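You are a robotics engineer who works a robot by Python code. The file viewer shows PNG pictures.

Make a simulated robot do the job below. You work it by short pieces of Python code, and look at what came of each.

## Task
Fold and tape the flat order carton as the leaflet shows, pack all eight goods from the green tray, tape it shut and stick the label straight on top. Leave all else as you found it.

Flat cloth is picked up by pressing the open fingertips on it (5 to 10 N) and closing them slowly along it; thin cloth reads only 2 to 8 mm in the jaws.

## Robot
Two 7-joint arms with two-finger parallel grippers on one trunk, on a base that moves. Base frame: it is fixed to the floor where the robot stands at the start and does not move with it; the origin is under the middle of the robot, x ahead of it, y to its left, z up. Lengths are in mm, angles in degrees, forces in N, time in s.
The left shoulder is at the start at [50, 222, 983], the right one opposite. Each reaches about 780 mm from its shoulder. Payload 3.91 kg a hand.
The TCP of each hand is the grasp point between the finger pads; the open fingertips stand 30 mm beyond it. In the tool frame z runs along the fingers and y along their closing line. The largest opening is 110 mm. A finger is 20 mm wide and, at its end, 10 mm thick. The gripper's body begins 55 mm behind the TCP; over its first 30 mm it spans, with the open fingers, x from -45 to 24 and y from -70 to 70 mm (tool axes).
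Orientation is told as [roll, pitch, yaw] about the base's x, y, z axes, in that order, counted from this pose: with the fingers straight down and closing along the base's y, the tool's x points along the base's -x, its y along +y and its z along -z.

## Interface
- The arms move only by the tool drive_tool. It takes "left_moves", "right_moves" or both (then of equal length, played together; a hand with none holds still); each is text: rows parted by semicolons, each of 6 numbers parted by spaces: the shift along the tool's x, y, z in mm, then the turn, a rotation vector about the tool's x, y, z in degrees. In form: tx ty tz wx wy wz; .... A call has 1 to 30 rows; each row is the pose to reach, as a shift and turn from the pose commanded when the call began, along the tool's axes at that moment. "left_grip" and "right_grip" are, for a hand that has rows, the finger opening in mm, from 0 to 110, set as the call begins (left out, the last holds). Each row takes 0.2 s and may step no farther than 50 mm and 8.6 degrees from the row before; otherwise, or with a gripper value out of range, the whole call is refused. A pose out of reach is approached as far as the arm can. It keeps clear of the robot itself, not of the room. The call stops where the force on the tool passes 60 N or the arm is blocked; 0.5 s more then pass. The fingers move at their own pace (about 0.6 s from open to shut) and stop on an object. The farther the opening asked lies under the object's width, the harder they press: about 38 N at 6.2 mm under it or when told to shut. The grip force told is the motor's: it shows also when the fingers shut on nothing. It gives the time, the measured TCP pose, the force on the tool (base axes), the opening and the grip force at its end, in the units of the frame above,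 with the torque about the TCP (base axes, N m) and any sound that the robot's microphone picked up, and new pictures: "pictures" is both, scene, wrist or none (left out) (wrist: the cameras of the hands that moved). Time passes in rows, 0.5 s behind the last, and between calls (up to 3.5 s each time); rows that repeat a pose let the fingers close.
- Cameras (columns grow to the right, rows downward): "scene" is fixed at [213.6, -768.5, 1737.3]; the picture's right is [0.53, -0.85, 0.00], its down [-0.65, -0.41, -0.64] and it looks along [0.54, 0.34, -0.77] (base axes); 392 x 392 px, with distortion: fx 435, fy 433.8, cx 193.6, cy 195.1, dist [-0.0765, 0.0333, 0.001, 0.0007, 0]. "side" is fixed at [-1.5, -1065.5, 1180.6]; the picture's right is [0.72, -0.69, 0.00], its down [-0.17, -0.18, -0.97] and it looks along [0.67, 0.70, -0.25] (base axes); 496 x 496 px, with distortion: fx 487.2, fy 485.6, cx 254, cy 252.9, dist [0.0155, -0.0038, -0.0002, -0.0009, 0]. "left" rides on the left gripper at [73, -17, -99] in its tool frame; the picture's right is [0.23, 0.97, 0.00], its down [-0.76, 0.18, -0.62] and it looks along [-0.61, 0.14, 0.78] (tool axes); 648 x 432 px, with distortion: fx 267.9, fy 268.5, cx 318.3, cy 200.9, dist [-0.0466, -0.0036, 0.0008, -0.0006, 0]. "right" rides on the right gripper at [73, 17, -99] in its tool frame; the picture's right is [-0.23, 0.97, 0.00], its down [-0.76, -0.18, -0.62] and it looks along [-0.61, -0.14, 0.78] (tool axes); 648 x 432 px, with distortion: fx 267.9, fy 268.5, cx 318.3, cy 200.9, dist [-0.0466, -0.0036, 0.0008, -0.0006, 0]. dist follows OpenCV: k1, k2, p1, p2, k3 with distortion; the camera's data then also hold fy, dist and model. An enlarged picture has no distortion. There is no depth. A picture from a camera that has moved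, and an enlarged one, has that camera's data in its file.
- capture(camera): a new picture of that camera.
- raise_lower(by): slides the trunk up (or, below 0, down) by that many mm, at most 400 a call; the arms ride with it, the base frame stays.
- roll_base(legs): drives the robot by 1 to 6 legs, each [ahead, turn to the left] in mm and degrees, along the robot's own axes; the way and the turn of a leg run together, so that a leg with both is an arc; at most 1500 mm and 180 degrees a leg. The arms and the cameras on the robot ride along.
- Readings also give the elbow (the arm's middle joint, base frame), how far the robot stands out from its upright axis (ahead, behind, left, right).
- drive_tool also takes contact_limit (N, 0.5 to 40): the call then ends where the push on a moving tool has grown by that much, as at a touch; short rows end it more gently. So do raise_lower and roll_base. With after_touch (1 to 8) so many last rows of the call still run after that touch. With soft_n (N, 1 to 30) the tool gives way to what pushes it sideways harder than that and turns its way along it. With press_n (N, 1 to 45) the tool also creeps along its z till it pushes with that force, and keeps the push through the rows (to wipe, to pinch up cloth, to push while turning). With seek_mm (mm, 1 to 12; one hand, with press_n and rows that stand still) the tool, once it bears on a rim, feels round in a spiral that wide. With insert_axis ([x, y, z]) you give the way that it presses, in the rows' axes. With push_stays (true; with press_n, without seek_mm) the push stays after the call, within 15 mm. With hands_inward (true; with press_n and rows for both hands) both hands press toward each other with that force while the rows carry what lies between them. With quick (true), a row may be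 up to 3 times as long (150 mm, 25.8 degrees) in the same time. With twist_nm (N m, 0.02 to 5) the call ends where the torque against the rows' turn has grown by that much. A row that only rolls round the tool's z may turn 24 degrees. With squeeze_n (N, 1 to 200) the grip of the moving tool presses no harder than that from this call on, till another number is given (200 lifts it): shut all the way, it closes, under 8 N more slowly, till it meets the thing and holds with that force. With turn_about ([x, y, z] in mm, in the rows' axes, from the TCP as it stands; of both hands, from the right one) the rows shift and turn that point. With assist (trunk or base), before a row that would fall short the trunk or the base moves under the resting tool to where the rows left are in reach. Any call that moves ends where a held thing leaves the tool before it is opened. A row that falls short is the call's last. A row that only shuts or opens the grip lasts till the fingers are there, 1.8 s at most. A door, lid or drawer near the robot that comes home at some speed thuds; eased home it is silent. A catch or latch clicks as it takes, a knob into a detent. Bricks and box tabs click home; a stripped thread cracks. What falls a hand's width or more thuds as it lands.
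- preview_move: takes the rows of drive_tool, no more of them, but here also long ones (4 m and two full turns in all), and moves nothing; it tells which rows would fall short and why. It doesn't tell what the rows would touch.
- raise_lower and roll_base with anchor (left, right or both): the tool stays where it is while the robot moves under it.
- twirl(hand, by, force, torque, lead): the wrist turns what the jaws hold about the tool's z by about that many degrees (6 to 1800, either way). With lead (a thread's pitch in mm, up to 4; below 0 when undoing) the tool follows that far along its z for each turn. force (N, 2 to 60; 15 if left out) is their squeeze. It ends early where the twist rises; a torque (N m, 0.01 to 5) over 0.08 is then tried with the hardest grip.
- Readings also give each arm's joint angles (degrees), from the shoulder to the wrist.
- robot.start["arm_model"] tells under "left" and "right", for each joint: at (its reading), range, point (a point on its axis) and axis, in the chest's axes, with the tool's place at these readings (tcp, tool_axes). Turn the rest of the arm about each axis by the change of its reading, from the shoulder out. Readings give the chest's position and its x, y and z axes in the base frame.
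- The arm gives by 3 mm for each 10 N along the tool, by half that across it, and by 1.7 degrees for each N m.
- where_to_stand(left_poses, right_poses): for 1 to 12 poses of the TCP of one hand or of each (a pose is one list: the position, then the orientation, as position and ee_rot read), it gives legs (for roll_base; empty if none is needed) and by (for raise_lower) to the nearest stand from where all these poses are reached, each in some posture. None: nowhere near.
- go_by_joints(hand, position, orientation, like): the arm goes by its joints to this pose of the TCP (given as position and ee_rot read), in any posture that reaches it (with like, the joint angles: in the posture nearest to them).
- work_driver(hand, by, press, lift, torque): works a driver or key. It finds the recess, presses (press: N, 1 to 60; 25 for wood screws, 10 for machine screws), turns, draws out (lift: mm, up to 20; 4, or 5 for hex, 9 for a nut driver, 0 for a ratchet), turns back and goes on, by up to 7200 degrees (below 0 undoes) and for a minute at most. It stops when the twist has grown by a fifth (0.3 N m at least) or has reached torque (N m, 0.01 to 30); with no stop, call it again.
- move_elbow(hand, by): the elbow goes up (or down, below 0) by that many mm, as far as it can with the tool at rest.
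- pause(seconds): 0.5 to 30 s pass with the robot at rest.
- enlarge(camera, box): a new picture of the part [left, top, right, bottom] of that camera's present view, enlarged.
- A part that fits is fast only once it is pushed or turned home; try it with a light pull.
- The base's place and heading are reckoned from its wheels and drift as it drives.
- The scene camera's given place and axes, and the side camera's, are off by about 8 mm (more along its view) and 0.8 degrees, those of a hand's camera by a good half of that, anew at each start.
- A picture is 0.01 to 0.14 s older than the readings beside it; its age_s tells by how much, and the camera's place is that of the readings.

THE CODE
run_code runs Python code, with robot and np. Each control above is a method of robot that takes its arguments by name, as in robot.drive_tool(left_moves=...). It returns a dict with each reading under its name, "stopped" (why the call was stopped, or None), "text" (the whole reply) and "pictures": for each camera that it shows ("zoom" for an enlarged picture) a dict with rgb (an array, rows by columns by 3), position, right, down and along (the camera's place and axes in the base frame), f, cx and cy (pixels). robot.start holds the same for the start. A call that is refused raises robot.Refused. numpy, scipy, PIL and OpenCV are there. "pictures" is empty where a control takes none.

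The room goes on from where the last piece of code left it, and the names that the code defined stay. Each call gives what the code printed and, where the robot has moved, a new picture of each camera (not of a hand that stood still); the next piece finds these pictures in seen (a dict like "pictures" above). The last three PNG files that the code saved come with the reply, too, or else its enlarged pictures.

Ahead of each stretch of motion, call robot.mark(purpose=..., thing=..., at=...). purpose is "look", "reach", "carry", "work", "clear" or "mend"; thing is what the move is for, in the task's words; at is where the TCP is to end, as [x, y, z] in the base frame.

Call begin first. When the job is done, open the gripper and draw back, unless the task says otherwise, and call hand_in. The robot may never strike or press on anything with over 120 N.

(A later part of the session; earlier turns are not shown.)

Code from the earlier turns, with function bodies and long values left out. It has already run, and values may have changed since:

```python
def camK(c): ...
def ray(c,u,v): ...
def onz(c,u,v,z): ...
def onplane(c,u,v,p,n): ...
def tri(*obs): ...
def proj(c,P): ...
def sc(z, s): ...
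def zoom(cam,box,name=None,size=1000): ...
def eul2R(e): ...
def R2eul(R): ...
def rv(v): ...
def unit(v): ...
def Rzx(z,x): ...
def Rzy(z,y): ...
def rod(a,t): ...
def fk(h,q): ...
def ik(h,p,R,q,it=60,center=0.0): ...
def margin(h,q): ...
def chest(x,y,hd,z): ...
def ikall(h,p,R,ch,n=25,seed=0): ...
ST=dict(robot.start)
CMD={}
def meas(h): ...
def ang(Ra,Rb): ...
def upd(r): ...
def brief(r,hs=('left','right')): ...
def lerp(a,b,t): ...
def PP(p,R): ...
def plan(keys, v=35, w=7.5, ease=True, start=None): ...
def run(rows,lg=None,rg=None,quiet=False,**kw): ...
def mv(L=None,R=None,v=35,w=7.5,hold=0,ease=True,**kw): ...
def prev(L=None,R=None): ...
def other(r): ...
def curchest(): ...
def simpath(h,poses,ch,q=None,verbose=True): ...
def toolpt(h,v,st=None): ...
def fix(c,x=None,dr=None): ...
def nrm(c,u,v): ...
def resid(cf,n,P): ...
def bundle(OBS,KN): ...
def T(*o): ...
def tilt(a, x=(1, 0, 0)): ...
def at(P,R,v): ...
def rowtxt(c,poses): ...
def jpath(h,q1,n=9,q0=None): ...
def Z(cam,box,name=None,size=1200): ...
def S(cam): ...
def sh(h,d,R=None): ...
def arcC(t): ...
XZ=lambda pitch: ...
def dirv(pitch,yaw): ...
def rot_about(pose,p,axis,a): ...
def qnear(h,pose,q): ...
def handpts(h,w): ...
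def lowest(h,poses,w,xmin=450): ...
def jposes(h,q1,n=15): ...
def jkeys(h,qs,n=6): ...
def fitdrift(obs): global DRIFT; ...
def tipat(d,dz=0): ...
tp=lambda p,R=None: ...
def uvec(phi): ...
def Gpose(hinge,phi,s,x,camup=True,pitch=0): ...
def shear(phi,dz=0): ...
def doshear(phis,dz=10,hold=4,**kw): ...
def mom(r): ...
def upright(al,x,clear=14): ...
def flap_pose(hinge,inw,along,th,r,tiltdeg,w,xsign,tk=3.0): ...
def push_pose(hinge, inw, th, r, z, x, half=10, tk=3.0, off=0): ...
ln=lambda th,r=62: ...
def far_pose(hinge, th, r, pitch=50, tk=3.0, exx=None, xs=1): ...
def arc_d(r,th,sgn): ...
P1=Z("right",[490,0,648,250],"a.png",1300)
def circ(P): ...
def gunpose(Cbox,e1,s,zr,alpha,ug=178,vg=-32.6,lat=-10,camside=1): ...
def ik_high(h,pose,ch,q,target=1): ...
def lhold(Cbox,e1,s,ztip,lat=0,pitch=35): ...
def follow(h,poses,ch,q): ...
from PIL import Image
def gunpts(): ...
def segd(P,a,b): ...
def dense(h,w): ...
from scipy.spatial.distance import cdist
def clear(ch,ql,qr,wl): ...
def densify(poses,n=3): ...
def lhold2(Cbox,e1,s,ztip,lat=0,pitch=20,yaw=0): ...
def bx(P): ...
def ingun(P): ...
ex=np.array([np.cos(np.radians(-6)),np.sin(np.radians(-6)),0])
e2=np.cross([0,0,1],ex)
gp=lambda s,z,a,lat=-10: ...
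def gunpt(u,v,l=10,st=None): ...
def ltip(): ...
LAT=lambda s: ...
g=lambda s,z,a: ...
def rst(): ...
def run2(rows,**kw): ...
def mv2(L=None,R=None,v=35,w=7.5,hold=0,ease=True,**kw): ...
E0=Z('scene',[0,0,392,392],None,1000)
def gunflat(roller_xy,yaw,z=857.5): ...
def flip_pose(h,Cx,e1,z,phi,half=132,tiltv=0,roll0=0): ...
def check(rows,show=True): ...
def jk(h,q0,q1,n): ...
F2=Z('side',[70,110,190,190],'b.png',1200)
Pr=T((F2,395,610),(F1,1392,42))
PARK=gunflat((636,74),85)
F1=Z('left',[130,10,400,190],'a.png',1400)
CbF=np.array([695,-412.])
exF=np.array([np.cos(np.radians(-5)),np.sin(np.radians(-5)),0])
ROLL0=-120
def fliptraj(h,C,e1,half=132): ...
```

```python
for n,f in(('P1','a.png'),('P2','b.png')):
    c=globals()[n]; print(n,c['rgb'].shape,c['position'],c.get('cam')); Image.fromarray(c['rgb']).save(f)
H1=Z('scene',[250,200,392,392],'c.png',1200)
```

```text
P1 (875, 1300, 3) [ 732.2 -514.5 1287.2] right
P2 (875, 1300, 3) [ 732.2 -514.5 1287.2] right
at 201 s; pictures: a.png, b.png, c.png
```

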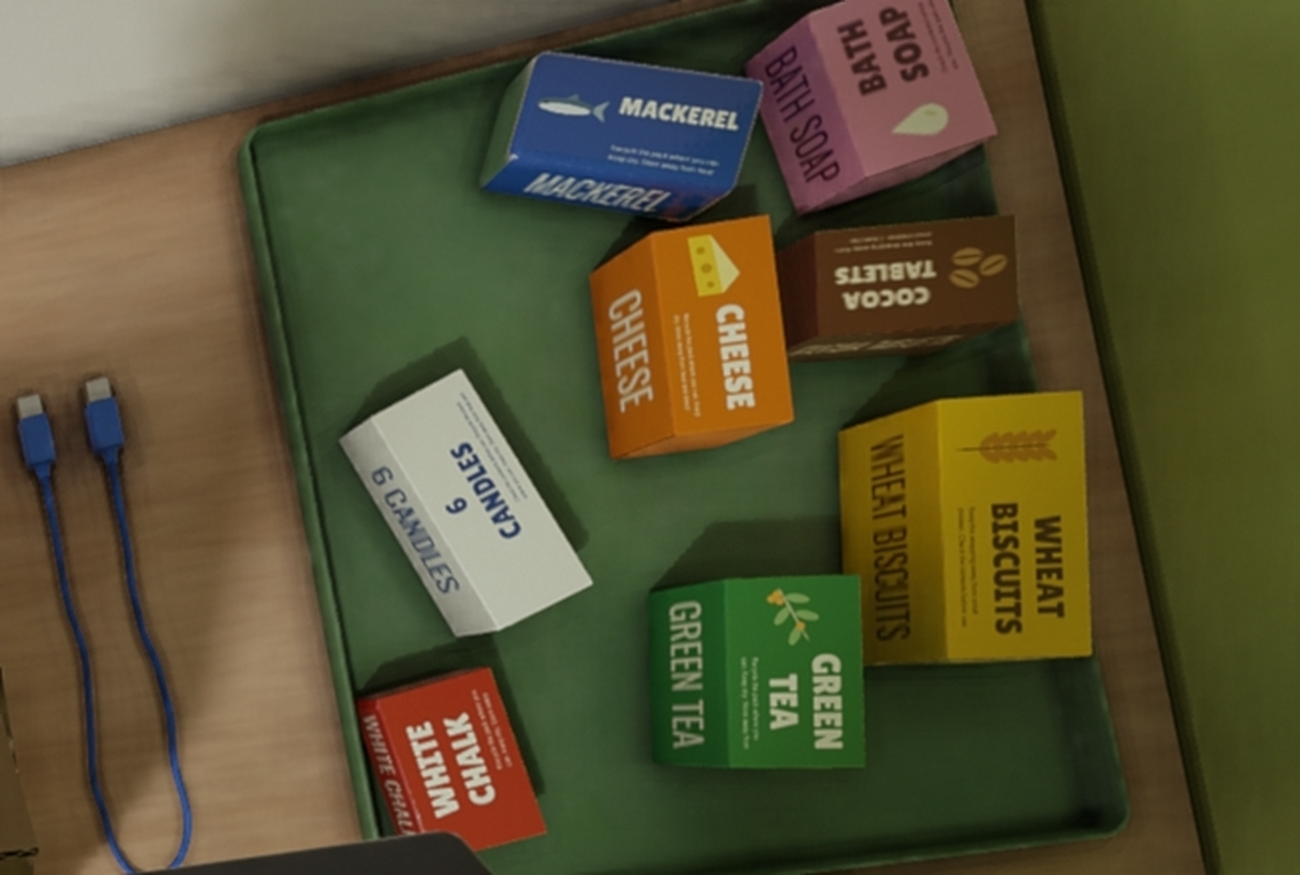

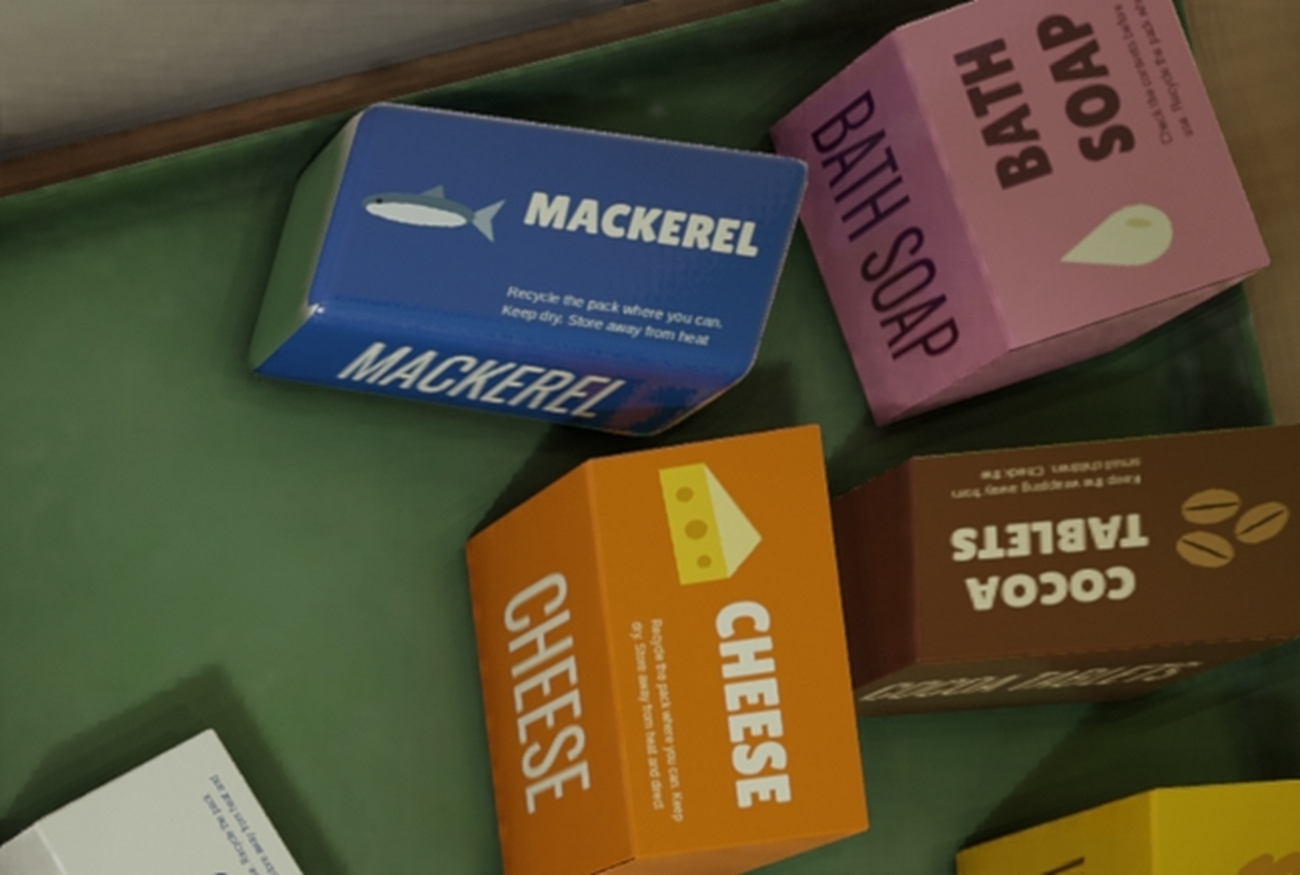

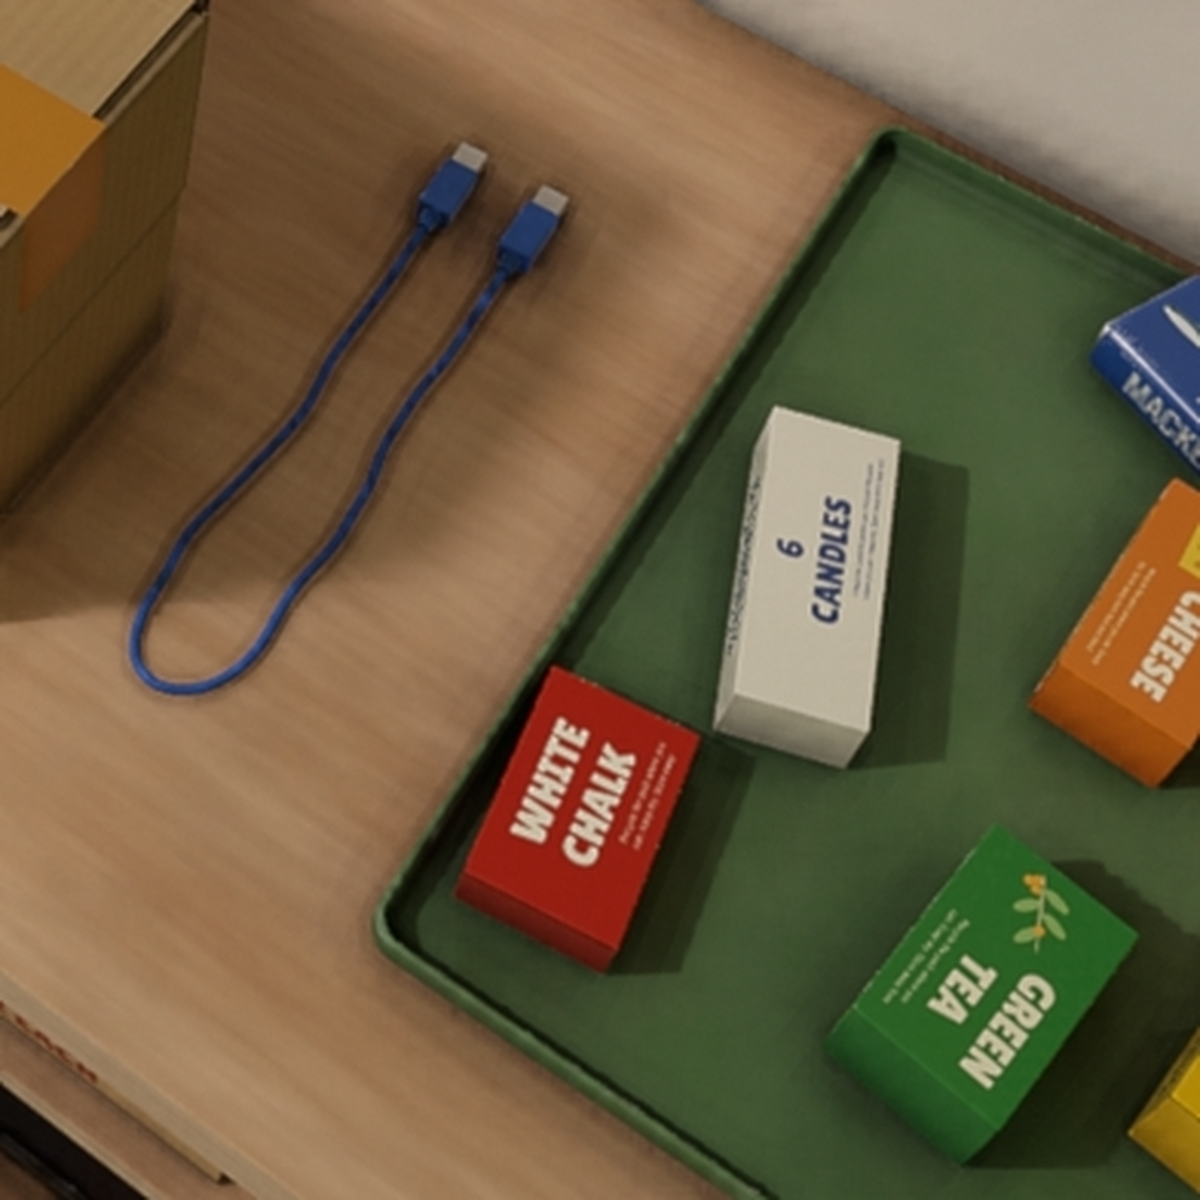

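```python
def measure_good(c,bot,top,others,zf=822.5,dr=None):
    c=fix(c); B=onz(c,*bot,zf)
    zs=np.arange(zf,zf+70,0.25); e=[np.linalg.norm(onz(c,*top,z)[:2]-B[:2]) for z in zs]; z=zs[int(np.argmin(e))]
    P=np.array([onz(c,*t,z) for t in [top]+others]); return z,min(e),P
GD={}
for nm,bot,top,oth in (('mackerel',(482,188),(510,158),[(541,50),(766,82),(738,187)]),('soap',(800,214),(860,178),[(808,14),None,(998,134)]),('cocoa',(789,358),(818,337),[(817,230),(1014,215),(1018,321)]),
     ('cheese',(612,460),(676,449),[(651,232),(769,215),(793,421)]),('biscuits',(839,431),(939,400),[(1082,391),(1091,655),(946,660)]),('tea',(651,591),(724,579),[(861,575),(865,767),(729,768)]),('candles',(455,637),(497,631),[(368,418),(461,369),(593,583)])):
    miss=None in oth
    z,e,P=measure_good(P1,bot,top,[o for o in oth if o])
    if miss: P=np.array([P[0],P[1],P[1]+P[2]-P[0],P[2]])
    a=(P[1]-P[0]+P[2]-P[3])/2; b=(P[3]-P[0]+P[2]-P[1])/2
    if np.linalg.norm(a)<np.linalg.norm(b): a,b=b,a
    GD[nm]=dict(c=P.mean(0),L=np.linalg.norm(a),W=np.linalg.norm(b),H=z-822.5,yaw=(np.degrees(np.arctan2(a[1],a[0]))+90)%180-90)
    print(nm,round(e,1),{k:np.round(v,1) for k,v in GD[nm].items()})
```

```text
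mackerel 1.3 {'c': array([ 944.3, -939.5,  843.8]), 'L': np.float64(103.9), 'W': np.float64(54.7), 'H': np.float64(21.2), 'yaw': np.float64(61.0)}
soap 0.5 {'c': array([  924.3, -1046.3,   848.5]), 'L': np.float64(85.2), 'W': np.float64(58.0), 'H': np.float64(26.0), 'yaw': np.float64(-0.5)}
cocoa 4.0 {'c': array([  830.2, -1039. ,   837.2]), 'L': np.float64(82.3), 'W': np.float64(52.7), 'H': np.float64(14.8), 'yaw': np.float64(76.5)}
cheese 6.1 {'c': array([ 827.2, -936.4,  854.8]), 'L': np.float64(104.3), 'W': np.float64(50.2), 'H': np.float64(32.2), 'yaw': np.float64(-9.4)}
biscuits 0.5 {'c': array([  702. , -1016.4,   861.5]), 'L': np.float64(119.9), 'W': np.float64(54.7), 'H': np.float64(39.0), 'yaw': np.float64(-13.8)}
tea 0.7 {'c': array([ 659.4, -917.6,  859.5]), 'L': np.float64(90.1), 'W': np.float64(55.4), 'H': np.float64(37.0), 'yaw': np.float64(-14.0)}
candles 0.5 {'c': array([ 777.7, -814.3,  853. ]), 'L': np.float64(124.9), 'W': np.float64(48.9), 'H': np.float64(30.5), 'yaw': np.float64(13.5)}
at 201 s; pictures: none, as the robot has not moved
```

```python
GD['chalk']=dict(c=np.array([648,-777,845.]),L=87,W=55,H=23,yaw=2.5)
GD['cocoa'].update(c=np.array([828,-1031,843.]),L=80,W=51,H=20)
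for u,v in((1028,2),(1110,400),(1204,872)): print('wall foot',onz(fix(P1),u,v,820).round())
for u,v in((0,166),(300,95),(680,0)): print('back wall foot',onz(fix(P1),u,v,820).round())
for u,v in((245,140),(365,835),(1128,822),(1035,390)): print('tray rim',onz(fix(P1),u,v,837).round())
def grasp(c,yaw,pitch=0,roll=0,zt=None):
    """item's long axis at yaw; fingers close across it; pitch>0 leans the wrist toward -long axis; camera on the -long side; tips' centre at height zt"""
    a=np.array([np.cos(np.radians(yaw)),np.sin(np.radians(yaw)),0]); b=np.cross([0,0,1],a)
    R=rv(a*roll)@rv(-b*pitch)@Rzx([0,0,-1],-a)
    return (np.array([c[0],c[1],zt])-R[:,2]*30+R[:,2]*0,R)
CbP=np.array([655,-410.])
for st in((300,-560,-5),(300,-620,-5),(270,-560,5),(270,-620,5),(300,-680,-5)):
  CHx=chest(*st,1170); o=[]
  for nm in GD:
    gd=GD[nm]; best=None
    for pit in(0,15,30):
        P=grasp(gd['c'],gd['yaw'],pit,zt=828); q,e,a=ik('right',CHx[1].T@(P[0]-CHx[0]),CHx[1].T@P[1],[70,50,-60,70,70,-80,30],center=1)
        if e<1 and q[3]>15: best=(pit,round(q[3]),round((CHx[1]@fk('right',q)[2][3]+CHx[0])[1])); break
    o.append((nm[:4],best))
  print(st,o)
  for s,z in((62,828),(62,1060)):
    P=grasp(CbP+e2[:2]*s+ex[:2]*35,84,0,zt=z); print('   box',[(m,q.round().tolist()) for m,q,e in ikall('right',*P,CHx,n=8)[:1]])
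  for h,q in(('left',[29,30,-12,61,122,-95,-32]),('right',[26,20,-13,71,113,-85,-25])):
    F=follow(h,fliptraj(h,np.array([681,-412.]),exF),CHx,q); print('   flip',h,min(round(f[2]) for f in F),max(round(f[1]) for f in F))
```

```text
wall foot [  952. -1141.   820.]
wall foot [  748. -1120.   820.]
wall foot [  515. -1095.   820.]
back wall foot [1045. -643.  820.]
back wall foot [1027. -809.  820.]
back wall foot [1010. -998.  820.]
tray rim [1002. -766.  837.]
tray rim [ 622. -727.  837.]
tray rim [  552. -1052.   837.]
tray rim [  761. -1071.   837.]
(300, -560, -5) [('mack', None), ('soap', (30, 36, -973)), ('coco', (0, 37, -974)), ('chee', (0, 57, -976)), ('bisc', (0, 86, -1061)), ('tea', (0, 108, -1063)), ('cand', (0, 83, -976)), ('chal', (0, 117, -1017))]
   box []
   box []
   flip left 9 0
   flip right 14 0
(300, -620, -5) [('mack', None), ('soap', (30, 51, -1040)), ('coco', (0, 52, -1040)), ('chee', (0, 63, -1022)), ('bisc', (0, 95, -1115)), ('tea', (0, 113, -1107)), ('cand', (0, 83, -1006)), ('chal', (0, 115, -1040))]
   box []
   box []
   flip left 1 0
   flip right 7 0
(270, -560, 5) [('mack', None), ('soap', (30, 38, -975)), ('coco', (0, 40, -976)), ('chee', (0, 60, -978)), ('bisc', (0, 87, -1059)), ('tea', (0, 110, -1060)), ('cand', (0, 86, -978)), ('chal', (0, 119, -1018))]
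   box []
   box []
   flip left 5 0
   flip right 16 0
(270, -620, 5) [('mack', None), ('soap', (15, 22, -973)), ('coco', (0, 54, -1041)), ('chee', (0, 66, -1025)), ('bisc', (0, 96, -1113)), ('tea', (0, 114, -1107)), ('cand', (0, 86, -1008)), ('chal', (0, 118, -1041))]
   box []
   box []
   flip left 1 6
   flip right 8 0
(300, -680, -5) [('mack', None), ('soap', (15, 36, -1040)), ('coco', (0, 60, -1092)), ('chee', (0, 66, -1060)), ('bisc', (0, 100, -1163)), ('tea', (0, 114, -1144)), ('cand', (0, 81, -1027)), ('chal', (0, 111, -1053))]
   box []
   box []
   flip left 1 25
   flip right 1 0
at 201 s; pictures: none, as the robot has not moved
```

```python
def grasp(c,yaw,pitch=0,roll=0,zt=None):
    a=np.array([np.cos(np.radians(yaw)),np.sin(np.radians(yaw)),0]); b=np.cross([0,0,1],a)
    R=rv(a*roll)@rv(-b*pitch)@Rzx([0,0,-1],-a)
    return (np.array([c[0],c[1],zt])-R[:,2]*30,R)
def qat(h,P,ch,q0,center=1):
    c,C=ch; q,e,a=ik(h,C.T@(P[0]-c),C.T@P[1],q0,center=center); J=fk(h,q)[2]@C.T+c
    return q,e+3*a,J[3],J[5]
print(grasp([0,0],0,30,10,0)[1][:,2])
Cb0=np.array([681,-413.]); CbP=np.array([645,-440.])
def fliptraj(h,C,C1,e1,half=132):
    return [flip_pose(h,C+(C1-C)*d,e1,z,a,half=half,roll0=ROLL0) for d,z,a in((0,928,0),(0,960,0),(0.1,985,25),(0.3,990,60),(0.5,990,90),(0.7,990,120),(0.9,975,150),(1,950,180),(1,915,180))]
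e2F=np.cross([0,0,1],exF)
for st in((325,-560,-5,1170),(325,-520,-5,1150),(310,-560,3,1170)):
  CHx=chest(*st); print('==',st)
  for nm,yaw,pit,rol in(('mackerel',61,30,0),('mackerel',55,25,-6),('mackerel',55,25,6),('soap',0,25,0),('soap',0,25,-6),('cocoa',76,0,0),('cocoa',76,10,0),('cheese',-9,10,0),('candles',13,0,0)):
    q,e,el,wr=qat('right',grasp(GD[nm]['c'],yaw,pit,rol,828),CHx,[70,30,-60,50,70,-70,30]); print(nm,yaw,pit,rol,q.round(),round(e),el.round(),wr.round())
  for s,lat,pit,z in((62,35,20,828),(62,35,20,1070),(62,-35,20,828),(62,-35,20,1070),(-30,35,0,828),(-30,35,0,1070),(-30,-35,0,1070)):
    q,e,el,wr=qat('right',grasp(CbP+e2F[:2]*s+exF[:2]*lat,85,pit,0,z),CHx,[80,0,-90,70,70,-90,-40]); print('  box',s,lat,pit,z,q.round(),round(e),el.round())
  for h,q in(('left',[29,30,-12,61,122,-95,-32]),('right',[26,20,-13,71,113,-85,-25])):
    F=follow(h,fliptraj(h,Cb0,CbP,exF),CHx,q); print('   flip',h,[round(f[2]) for f in F],max(round(f[1]) for f in F),F[0][0].round(),F[0][4].round(),F[-1][0].round(),F[-1][4].round())
```

```text
[ 0.5  0.2 -0.9]
== (325, -560, -5, 1170)
mackerel 61 30 0 [ 74.  20. -48.   3.  84. -75. -92.] 26 [ 623. -898. 1102.] [  871. -1023.  1023.]
mackerel 55 25 -6 [ 68.  28. -56.  25.  83. -67. -74.] 0 [ 600. -930. 1078.] [  874. -1004.  1026.]
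mackerel 55 25 6 [ 69.  27. -53.  23.  83. -79. -71.] 39 [ 602. -929. 1082.] [  875. -1010.  1034.]
soap 0 25 0 [ 63.  41. -59.  42.  72. -58. -10.] 0 [ 552. -987. 1071.] [  831. -1046.  1027.]
soap 0 25 -6 [ 63.  42. -63.  48.  65. -57.  -3.] 0 [ 548. -991. 1071.] [  831. -1025.  1026.]
cocoa 76 0 0 [ 67.  46. -71.  51.  76. -82. -78.] 0 [  544. -1003.  1091.] [  828. -1031.  1048.]
cocoa 76 10 0 [ 65.  46. -64.  45.  83. -82. -86.] 0 [  540. -1004.  1086.] [  819. -1068.  1045.]
cheese -9 10 0 [ 61.  51. -69.  80.  67. -76.  32.] 0 [  516. -1019.  1076.] [ 789. -930. 1045.]
candles 13 0 0 [ 65.  43. -77.  91.  72. -86.  29.] 0 [ 551. -991. 1076.] [ 778. -814. 1048.]
  box 62 35 20 828 [ 63. -10. -88.  78.  64. -71.  -3.] 0 [ 620. -739. 1041.]
  box 62 35 20 1070 [ 98. -11. -78.  80.  95. -82.   2.] 0 [ 646. -736. 1215.]
  box 62 -35 20 828 [ 61. -10. -92.  90.  58. -74.  10.] 0 [ 613. -739. 1028.]
  box 62 -35 20 1070 [100. -12. -78.  92.  95. -80.  16.] 0 [ 644. -732. 1225.]
  box -30 35 0 828 [ 72.  -6. -95.  83.  72. -85.   1.] 0 [ 637. -757. 1077.]
  box -30 35 0 1070 [108.  -6. -85.  83. 107. -95.   1.] 0 [ 638. -757. 1261.]
  box -30 -35 0 1070 [110.  -7. -83.  95. 110. -92.  14.] 0 [ 634. -754. 1272.]
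   flip left [11, 12, 13, 14, 15, 17, 19, 18, 20] 0 [  -0.   48.    5.   75.  136. -104.  -36.] [ 433. -124.  971.] [-12.  53.   2.  86. 143. -95. 137.] [ 398. -105.  990.]
   flip right [37, 33, 28, 26, 25, 23, 24, 17, 25] 0 [  3.  17. -23. 107. 101. -64. -16.] [ 384. -866.  884.] [ 10.  41. -45. 111. 128. -43. 147.] [ 394. -975.  943.]
== (325, -520, -5, 1150)
mackerel 61 30 0 [ 76.  24. -49.   3.  84. -79. -94.] 39 [ 619. -875. 1094.] [  861. -1015.  1026.]
mackerel 55 25 -6 [ 74.  24. -48.   9.  78. -70. -85.] 5 [ 615. -878. 1086.] [  869. -1001.  1027.]
mackerel 55 25 6 [ 70.  30. -52.  23.  82. -82. -74.] 52 [ 596. -904. 1073.] [  865. -1002.  1037.]
soap 0 25 0 [ 67.  39. -57.  30.  74. -60. -21.] 0 [ 566. -940. 1067.] [  831. -1046.  1027.]
soap 0 25 -6 [ 66.  42. -61.  39.  69. -58. -13.] 0 [ 555. -950. 1064.] [  831. -1025.  1026.]
cocoa 76 0 0 [ 71.  45. -70.  42.  76. -84. -86.] 0 [ 550. -962. 1083.] [  828. -1031.  1048.]
cocoa 76 10 0 [ 70.  44. -64.  32.  82. -85. -96.] 0 [ 555. -956. 1080.] [  819. -1068.  1045.]
cheese -9 10 0 [ 62.  54. -67.  77.  70. -77.  25.] 0 [ 508. -989. 1068.] [ 789. -930. 1045.]
candles 13 0 0 [ 67.  48. -76.  91.  74. -87.  23.] 0 [ 535. -970. 1069.] [ 778. -814. 1048.]
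  box 62 35 20 828 [ 66.  -2. -87.  88.  66. -73.  -1.] 0 [ 629. -740. 1030.]
  box 62 35 20 1070 [100.  -3. -76.  87.  98. -84.   3.] 0 [ 649. -734. 1204.]
  box 62 -35 20 828 [ 64.  -2. -91. 100.  60. -75.  12.] 0 [ 624. -738. 1020.]
  box 62 -35 20 1070 [102.  -4. -75.  99.  98. -82.  16.] 0 [ 646. -730. 1215.]
  box -30 35 0 828 [ 76.   1. -95.  92.  75. -86.   2.] 0 [ 644. -758. 1074.]
  box -30 35 0 1070 [110.   1. -85.  89. 110. -96.   0.] 0 [ 634. -756. 1255.]
  box -30 -35 0 1070 [112.   1. -82. 102. 113. -94.  13.] 0 [ 631. -753. 1264.]
   flip left [16, 17, 19, 20, 21, 22, 24, 19, 22] 0 [ -2.  45.   8.  86. 134. -99. -29.] [425. -94. 939.] [-13.  52.   2.  95. 142. -87. 142.] [393. -66. 969.]
   flip right [34, 30, 26, 24, 23, 21, 22, 18, 25] 0 [  3.  21. -18. 110. 105. -67. -14.] [ 380. -847.  871.] [  7.  47. -38. 114. 132. -47. 147.] [ 379. -956.  940.]
== (310, -560, 3, 1170)
mackerel 61 30 0 [ 67.  34. -41.  16.  81. -76. -87.] 14 [ 620. -920. 1083.] [  880. -1030.  1023.]
mackerel 55 25 -6 [ 62.  41. -54.  36.  86. -67. -69.] 0 [ 593. -952. 1071.] [  874. -1004.  1026.]
mackerel 55 25 6 [ 74.  28. -47.   3.  80. -79. -83.] 24 [ 641. -891. 1107.] [  890. -1016.  1032.]
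soap 0 25 0 [ 57.  53. -57.  48.  75. -57.  -7.] 0 [ 551. -998. 1075.] [  831. -1046.  1027.]
soap 0 25 -6 [ 58.  54. -61.  53.  68. -56.  -0.] 0 [  548. -1001.  1077.] [  831. -1025.  1026.]
cocoa 76 0 0 [ 63.  57. -68.  56.  79. -81. -76.] 0 [  544. -1011.  1096.] [  828. -1031.  1048.]
cocoa 76 10 0 [ 60.  58. -61.  50.  86. -81. -85.] 0 [  539. -1013.  1090.] [  819. -1068.  1045.]
cheese -9 10 0 [ 56.  61. -65.  84.  69. -74.  33.] 0 [  520. -1025.  1087.] [ 789. -930. 1045.]
candles 13 0 0 [ 61.  53. -74.  95.  73. -84.  30.] 0 [ 556. -996. 1082.] [ 778. -814. 1048.]
  box 62 35 20 828 [ 64.  -1. -86.  83.  64. -71.   0.] 0 [ 638. -742. 1041.]
  box 62 35 20 1070 [ 96.  -2. -77.  85.  93. -84.   6.] 0 [ 664. -736. 1207.]
  box 62 -35 20 828 [ 62.  -2. -90.  94.  57. -73.  14.] 0 [ 632. -738. 1031.]
  box 62 -35 20 1070 [ 98.  -3. -77.  97.  93. -82.  19.] 0 [ 662. -728. 1217.]
  box -30 35 0 828 [ 72.   3. -94.  88.  73. -85.   4.] 0 [ 655. -759. 1079.]
  box -30 35 0 1070 [107.   3. -86.  88. 107. -95.   5.] 0 [ 656. -759. 1258.]
  box -30 -35 0 1070 [109.   1. -84.  99. 109. -93.  18.] 0 [ 652. -751. 1267.]
   flip left [9, 10, 12, 14, 15, 17, 19, 20, 19] 0 [  21.   42.  -12.   65.  132. -106.  -36.] [ 435. -133.  969.] [ 12.  50. -19.  77. 141. -96. 139.] [ 395. -110.  981.]
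   flip right [34, 29, 25, 23, 22, 20, 21, 20, 27] 0 [ -2.  19. -15. 110. 102. -62. -16.] [ 386. -873.  887.] [ -1.  44. -33. 114. 129. -42. 145.] [ 397. -977.  948.]
at 201 s; pictures: none, as the robot has not moved
```

```python
CHB=chest(325,-560,-4,1190); c,C=CHB; c0,C0=curchest()
RDY={}; 
for h,q in(('left',[0,48,5,75,136,-104,-36]),('right',[3,17,-23,107,101,-64,-16])):
    P=flip_pose(h,Cb0-exF[:2]*10-e2F[:2]*(10 if h=='left' else 25),exF,1125,0,half=185,roll0=ROLL0+(15 if h=='left' else 0))
    q,e,el,wr=qat(h,P,CHB,q); print(h,q.round(),round(e,1),el.round(),wr.round())
    RDY[h]=((C0@(C.T@(P[0]-c))+c0,C0@C.T@P[1]),q); print('  now:',RDY[h][0][0].round())
up1=sh('right',[0,0,75]); 
qu=qat('right',up1,curchest(),ST['right_joint angles'],0)[0]
JR=jk('right',qu,RDY['right'][1],4); JR[-1]=RDY['right'][0]
JL=jk('left',ST['left_joint angles'],RDY['left'][1],5); JL[-1]=RDY['left'][0]
rows=plan({'left':JL,'right':[up1]+JR},v=42,w=8.4)
FL=follow('left',rows['left'],curchest(),ST['left_joint angles']); FR=follow('right',rows['right'],curchest(),ST['right_joint angles'])
for (p,R),(pl,Rl),fl,fr in zip(rows['right'],rows['left'],FL,FR):
    P=p+dense('right',50)@R.T; PL=pl+dense('left',0)@Rl.T
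    print(p.round(),fr[0].round(),round(fr[1]),'low',P[:,2].min().round(),'xmax',P[:,0].max().round(),fr[4].round(),'|',pl.round(),fl[0].round(),round(fl[1]),cdist(P,PL).min().round())
```

```text
left [   6.   56.   22.   86.  147. -107.    8.] 0.0 [ 444.  -95. 1031.] [ 705.  -19. 1125.]
  now: [  13.  430. 1126.]
right [ 14.  30.  -7. 129. 109. -66.  17.] 0.0 [ 431. -935.  942.] [ 634. -840. 1125.]
  now: [ 396.  203. 1126.]
[685. 264. 872.] [ 68.  42. -79.  72.  76. -82.   4.] 0 low 842.0 xmax 747.0 [ 661.  -19. 1109.] | [ 323.  442. 1115.] [ 58.  40. -41.  82. 126. -75. 114.] 0 332.0
[685. 264. 901.] [ 73.  44. -81.  74.  79. -84.   5.] 0 low 871.0 xmax 747.0 [ 666.  -21. 1126.] | [ 303.  446. 1116.] [ 52.  38. -31.  83. 123. -80. 107.] 0 342.0
[685. 264. 931.] [ 78.  45. -83.  76.  82. -86.   6.] 0 low 901.0 xmax 747.0 [ 670.  -22. 1145.] | [ 283.  449. 1117.] [ 47.  37. -23.  82. 123. -84. 100.] 0 354.0
[648. 272. 933.] [ 77.  46. -83.  80.  87. -83.   8.] 0 low 900.0 xmax 719.0 [ 671.  -26. 1143.] | [ 266.  451. 1117.] [ 44.  36. -18.  83. 123. -87.  94.] 0 345.0
[609. 280. 935.] [ 75.  46. -81.  84.  90. -80.   8.] 0 low 897.0 xmax 690.0 [ 671.  -28. 1136.] | [ 248.  453. 1118.] [ 41.  37. -14.  83. 124. -89.  89.] 0 336.0
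[570. 288. 936.] [ 72.  45. -78.  88.  93. -76.   9.] 0 low 895.0 xmax 669.0 [ 668.  -28. 1126.] | [ 230.  455. 1118.] [ 39.  37. -11.  83. 125. -91.  83.] 0 323.0
[534. 292. 943.] [ 69.  45. -74.  91.  96. -73.   9.] 0 low 900.0 xmax 652.0 [ 666.  -31. 1114.] | [ 210.  457. 1118.] [ 37.  38.  -7.  83. 127. -93.  76.] 0 313.0
[502. 290. 959.] [ 65.  46. -69.  96. 100. -70.   9.] 0 low 915.0 xmax 638.0 [ 666.  -40. 1103.] | [ 188.  457. 1118.] [ 34.  39.  -4.  84. 129. -95.  69.] 0 312.0
[471. 287. 976.] [ 60.  46. -64. 100. 103. -67.   9.] 0 low 930.0 xmax 622.0 [ 662.  -46. 1089.] | [ 166.  457. 1118.] [ 31.  41.  -0.  84. 131. -97.  62.] 0 301.0
[443. 283. 995.] [ 55.  46. -59. 104. 105. -64.   9.] 0 low 949.0 xmax 607.0 [ 658.  -54. 1073.] | [ 142.  456. 1118.] [ 28.  42.   3.  84. 133. -98.  55.] 0 291.0
[ 427.  271. 1020.] [ 49.  47. -51. 109. 108. -62.   9.] 0 low 974.0 xmax 600.0 [ 654.  -70. 1058.] | [ 118.  453. 1118.] [  25.   44.    7.   85.  135. -100.   47.] 0 295.0
[ 411.  260. 1045.] [ 42.  46. -43. 113. 110. -59.  10.] 0 low 1001.0 xmax 591.0 [ 645.  -83. 1039.] | [  93.  450. 1119.] [  21.   46.   11.   85.  137. -102.   39.] 0 303.0
[ 401.  246. 1069.] [ 34.  45. -35. 118. 112. -58.  10.] 0 low 1022.0 xmax 586.0 [ 634.  -97. 1018.] | [  69.  446. 1120.] [  18.   48.   14.   85.  139. -104.   31.] 0 319.0
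[ 399.  229. 1092.] [ 26.  43. -25. 123. 113. -58.  12.] 0 low 1038.0 xmax 585.0 [ 618. -114.  997.] | [  47.  439. 1123.] [  14.   50.   18.   86.  142. -106.   23.] 0 345.0
[ 397.  212. 1115.] [ 19.  39. -16. 127. 114. -59.  13.] 0 low 1053.0 xmax 583.0 [ 596. -127.  975.] | [  24.  433. 1125.] [  10.   52.   22.   86.  144. -108.   15.] 0 372.0
[ 396.  203. 1126.] [ 15.  35. -11. 129. 112. -61.  15.] 0 low 1062.0 xmax 581.0 [ 577. -128.  958.] | [  13.  430. 1126.] [   8.   53.   24.   86.  145. -108.   10.] 0 385.0
at 201 s; pictures: none, as the robot has not moved
```

```python
up1=sh('right',[0,0,90]); JR=[(p+[0,0,dz],R) for (p,R),dz in zip(JR,(35,25,10,0))]
rows=plan({'left':JL,'right':[up1]+JR},v=42,w=8.4)
rows['right']=[CMD['right']]*2+rows['right']; rows['left']=[CMD['left']]*2+rows['left']
robot.mark(purpose='clear',thing='tape gun',at=JR[-1][0].round().tolist())
r=run(rows,rg=52)
```

```text
t=206.3 stop=None
 l p[11.4, 430.7, 1125.8] e[-90.2, -14.9, 59.5] F[0.4, 0.9, 0.2] T[-0.02, 0.03, -0.01] w0.1 g29.4 q[6, 58, 19, 85, 150, -106, 5]
 r p[396.1, 199.8, 1127.5] e[90.4, -30.0, 59.2] F[-0.2, -1.3, -0.5] T[0.01, 0.01, 0.04] w52.0 g0.1 q[26, 58, -31, 130, 136, -40, -3]
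  left joints allow a turn about the tool's z of: [190.0, -180.0] | right joints allow a turn about the tool's z of: [200.0, -190.0]
at 206 s; pictures: scene, right, left, side
```

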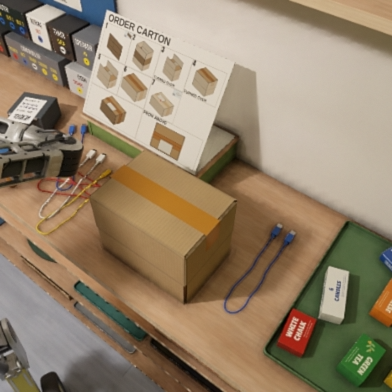

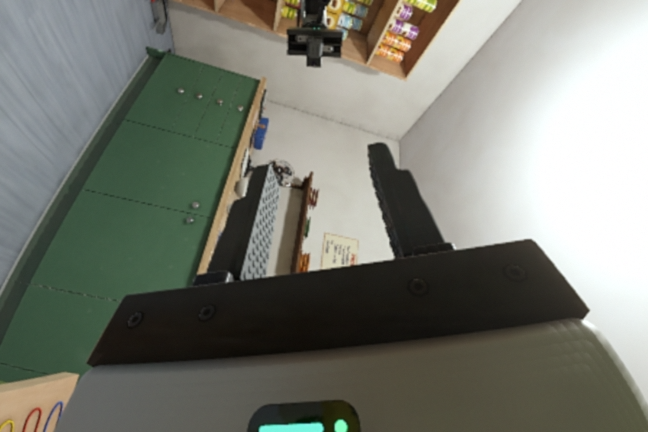

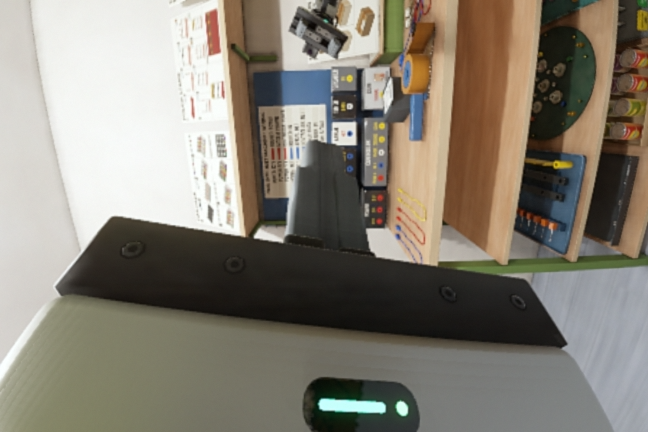

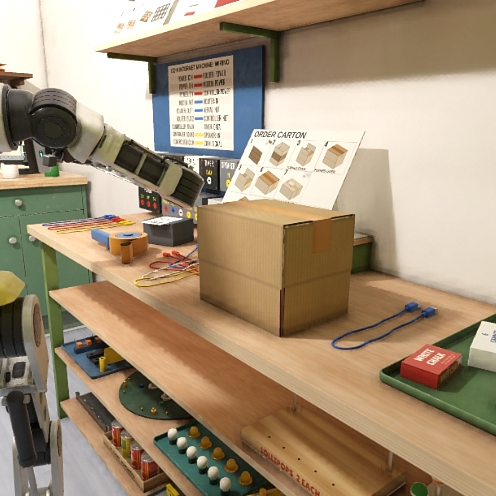

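```python
print(ST['right_elbow'],ST['left_elbow'],ST['stands out'])
c0,C0=curchest(); e=C0.T@(np.array(ST['right_elbow'])-c0); print(e, CHB[1]@e+CHB[0])
def elbow_circle(h,ch=None,P=None,q=None):
    ch=ch or curchest(); c,C=ch; q=np.array(ST[h+'_joint angles'] if q is None else q,float); p,R,J,_=fk(h,q); out=[]
    for sg in(-1,1):
        qq=q.copy()
        for i in range(14):
            pp,RR,P_,Ax=fk(h,qq); Jc=np.vstack([np.cross(Ax,pp-P_).T/300,Ax.T]); n=np.linalg.svd(Jc)[2][-1]
            if i==0: n=n*np.sign(n[2])*sg
            else: n=n*np.sign(n@n0)
            n0=n; qq,er,a=ik(h,p,R,qq+n*12)
            if er>1: break
            out.append((qq.round(),(C@fk(h,qq)[2][3]+c).round(),round(margin(h,qq))))
    return sorted(out,key=lambda o:o[1][2])
for o in elbow_circle('right')[:14]: print(o,(CHB[1]@C0.T@(o[1]-c0)+CHB[0]).round())
```

```text
[650.3, -157.5, 1046.5] [-201.4, 255.0, 1046.9] [392.0, 293.0, 605.0, 541.0]
[ 143.  -467.6 -145.1] [  435.1 -1036.4  1044.9]
(array([ 14.,  -1.,   9., 130.,  94., -97.,  24.]), array([433., -39., 907.]), 14) [ 448. -789.  905.]
(array([ 13.,   6.,   6., 130.,  98., -89.,  23.]), array([463., -62., 908.]), 14) [ 440. -826.  906.]
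(array([  15.,   -8.,   13.,  130.,   91., -105.,   24.]), array([404., -15., 912.]), 10) [ 457. -753.  910.]
(array([ 12.,  14.,   2., 130., 101., -81.,  21.]), array([494., -83., 914.]), 14) [ 435. -863.  912.]
(array([  17.,  -16.,   18.,  130.,   88., -112.,   24.]), array([377.,   9., 922.]), 3) [ 467. -718.  920.]
(array([  18.,  -17.,   19.,  130.,   87., -114.,   24.]), array([372.,  14., 924.]), 1) [ 469. -711.  922.]
(array([  18.,  -17.,   18.,  130.,   87., -114.,   24.]), array([372.,  14., 924.]), 1) [ 469. -711.  922.]
(array([  18.,  -17.,   18.,  130.,   87., -114.,   24.]), array([372.,  14., 924.]), 1) [ 469. -711.  922.]
(array([ 12.,  21.,  -2., 130., 105., -74.,  20.]), array([ 524., -103.,  925.]), 14) [ 430. -899.  923.]
(array([ 13.,  29.,  -6., 130., 109., -67.,  17.]), array([ 552., -120.,  940.]), 14) [ 426. -932.  938.]
(array([ 14.,  36., -10., 130., 113., -60.,  14.]), array([ 578., -134.,  960.]), 14) [ 425. -961.  958.]
(array([ 16.,  42., -15., 130., 118., -54.,  11.]), array([ 601., -146.,  982.]), 14) [ 424. -987.  980.]
(array([ 18.,  48., -20., 130., 124., -48.,   7.]), array([ 620., -154., 1004.]), 14) [  425. -1008.  1002.]
(array([ 22.,  53., -25., 130., 130., -44.,   2.]), array([ 636., -159., 1027.]), 14) [  428. -1024.  1025.]
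at 206 s; pictures: none, as the robot has not moved
```

```python
robot.mark(purpose='reach',thing='carton',at=[665,-650,1125])
r=other(robot.move_elbow(hand='right',by=-105)); print(ST['right_elbow'])
x0,y0,h0=ST['robot x, y, heading']
tgt=np.array([322,-560]); hd=-4.5
A=np.array([[-np.cos(np.radians(h0)),np.cos(np.radians(hd))],[-np.sin(np.radians(h0)),np.sin(np.radians(hd))]]); a,b=np.linalg.solve(A,tgt-[x0,y0]); print(a,b)
if ST['right_elbow'][0]<585:
    r=other(robot.roll_base(legs=[[-round(a),0],[0,round(hd-h0+0.0,1)],[round(b)-8,0]]))
```

```text
t=207.7 stop=None
 l p[11.6, 430.7, 1125.9] e[-90.2, -14.9, 59.5] F[0.8, 0.3, -0.4] T[-0.01, -0.02, 0.01] w0.1 g29.2 q[6, 58, 19, 85, 150, -106, 5]
 r p[395.0, 199.4, 1126.8] e[90.4, -30.0, 59.2] F[-0.2, -0.1, -0.4] T[-0.01, 0.03, 0.01] w52.0 g0.1 q[13, 31, -7, 130, 110, -65, 17]
base [173.2, -51.4, 60.4] chest [173.9, -52.1, 1191.8] out [392.0, 293.0, 605.0, 441.0]
[561.3, -121.2, 948.0]
547.0124887620736 420.2879773140623
t=220.1 stop=stopped in leg 3: the robot was blocked (the scanner: something stands in the base's way); the commanded pose is now the measured one
 l p[621.0, -217.0, 1124.9] e[-90.1, -14.9, -6.7] F[0.6, -0.5, 0.1] T[0.01, -0.04, -0.01] w0.1 g28.8 q[6, 58, 19, 85, 150, -106, 5]
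 r p[564.1, -662.1, 1126.7] e[90.4, -30.0, -7.0] F[0.5, 0.5, 1.1] T[-0.03, 0.01, 0.03] w52.0 g0.1 q[13, 31, -7, 130, 110, -65, 17]
  stops so far: 1 | stopped in leg 3: the robot was blocked (the scanner: something stands in the base's way); the commanded pose is now the measured one
base [243.8, -557.1, -5.6] chest [243.7, -558.4, 1192.1] out [392.0, 293.0, 606.0, 442.0]
at 220 s; pictures: scene, right, left, side
```

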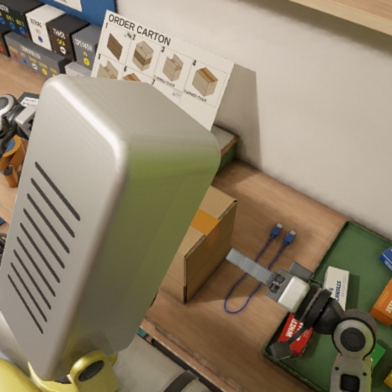

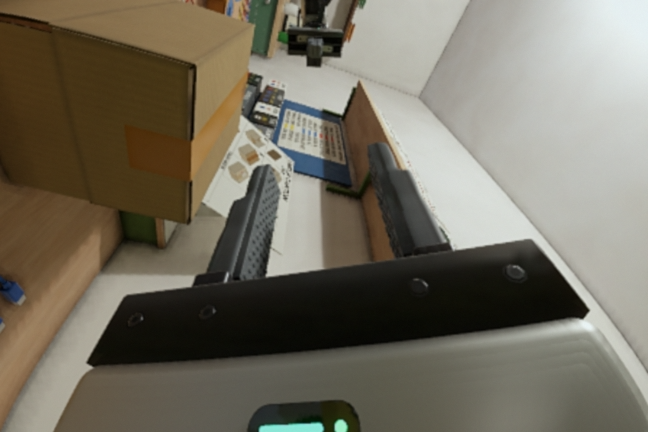

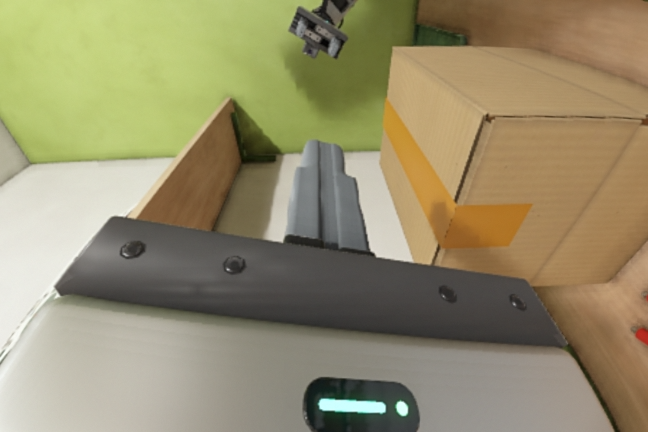

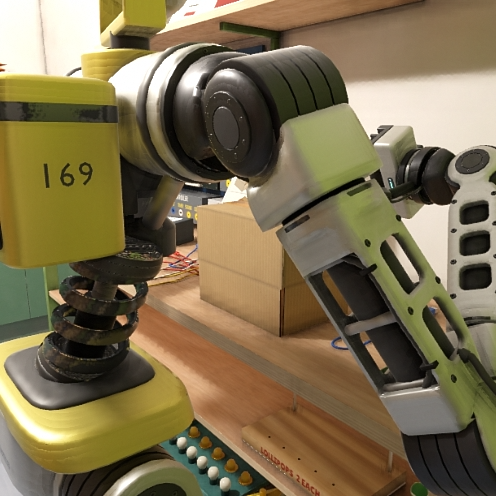

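```python
print(r['text'])
I1=Z('right',[0,0,330,260],'a.png',1300)
I2=Z('left',[360,20,648,310],'b.png',1200)
I3=Z('scene',[170,180,392,392],'c.png',1200)
print('wheel',onz(fix(E0,None,np.array([-0.2,-1.6,-1.2])),40,900,100),onz(fix(E0,None,np.array([-0.2,-1.6,-1.2])),25,968,5))
```

```text
clock: 220.1
left_position: [621.0, -217.0, 1124.9]
left_ee_rot: [-90.1, -14.9, -6.7]
left_contact_force: [0.6, -0.5, 0.1]
left_torque: [0.01, -0.04, -0.01]
left_width: 0.1
left_finger_force: 28.8
left_joint angles: [5.7, 58.2, 19.3, 84.7, 149.6, -105.6, 4.8]
left_elbow: [372.9, -91.0, 1044.6]
right_position: [564.1, -662.1, 1126.7]
right_ee_rot: [90.4, -30.0, -7.0]
right_contact_force: [0.5, 0.5, 1.1]
right_torque: [-0.03, 0.01, 0.03]
right_width: 52.0
right_finger_force: 0.1
right_joint angles: [13.1, 31.1, -7.1, 129.8, 110.4, -64.6, 16.6]
right_elbow: [336.1, -944.8, 946.4]
trunk travel left (down, up): [-433.0, 49.0]
robot x, y, heading: [243.8, -557.1, -5.6]
stands out: [392.0, 293.0, 606.0, 442.0]
chest position: [243.7, -558.4, 1192.1]
chest axes: [[0.9951, -0.0984, 0.0], [0.0984, 0.9951, 0.0], [0.0, 0.0, 1.0]]
stops so far: 1
stopped in leg 3: the robot was blocked (the scanner: something stands in the base's way); the commanded pose is now the measured one
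wheel [361.1 102.6 100. ] [284.1  94.6   5. ]
at 220 s; pictures: a.png, b.png, c.png
```

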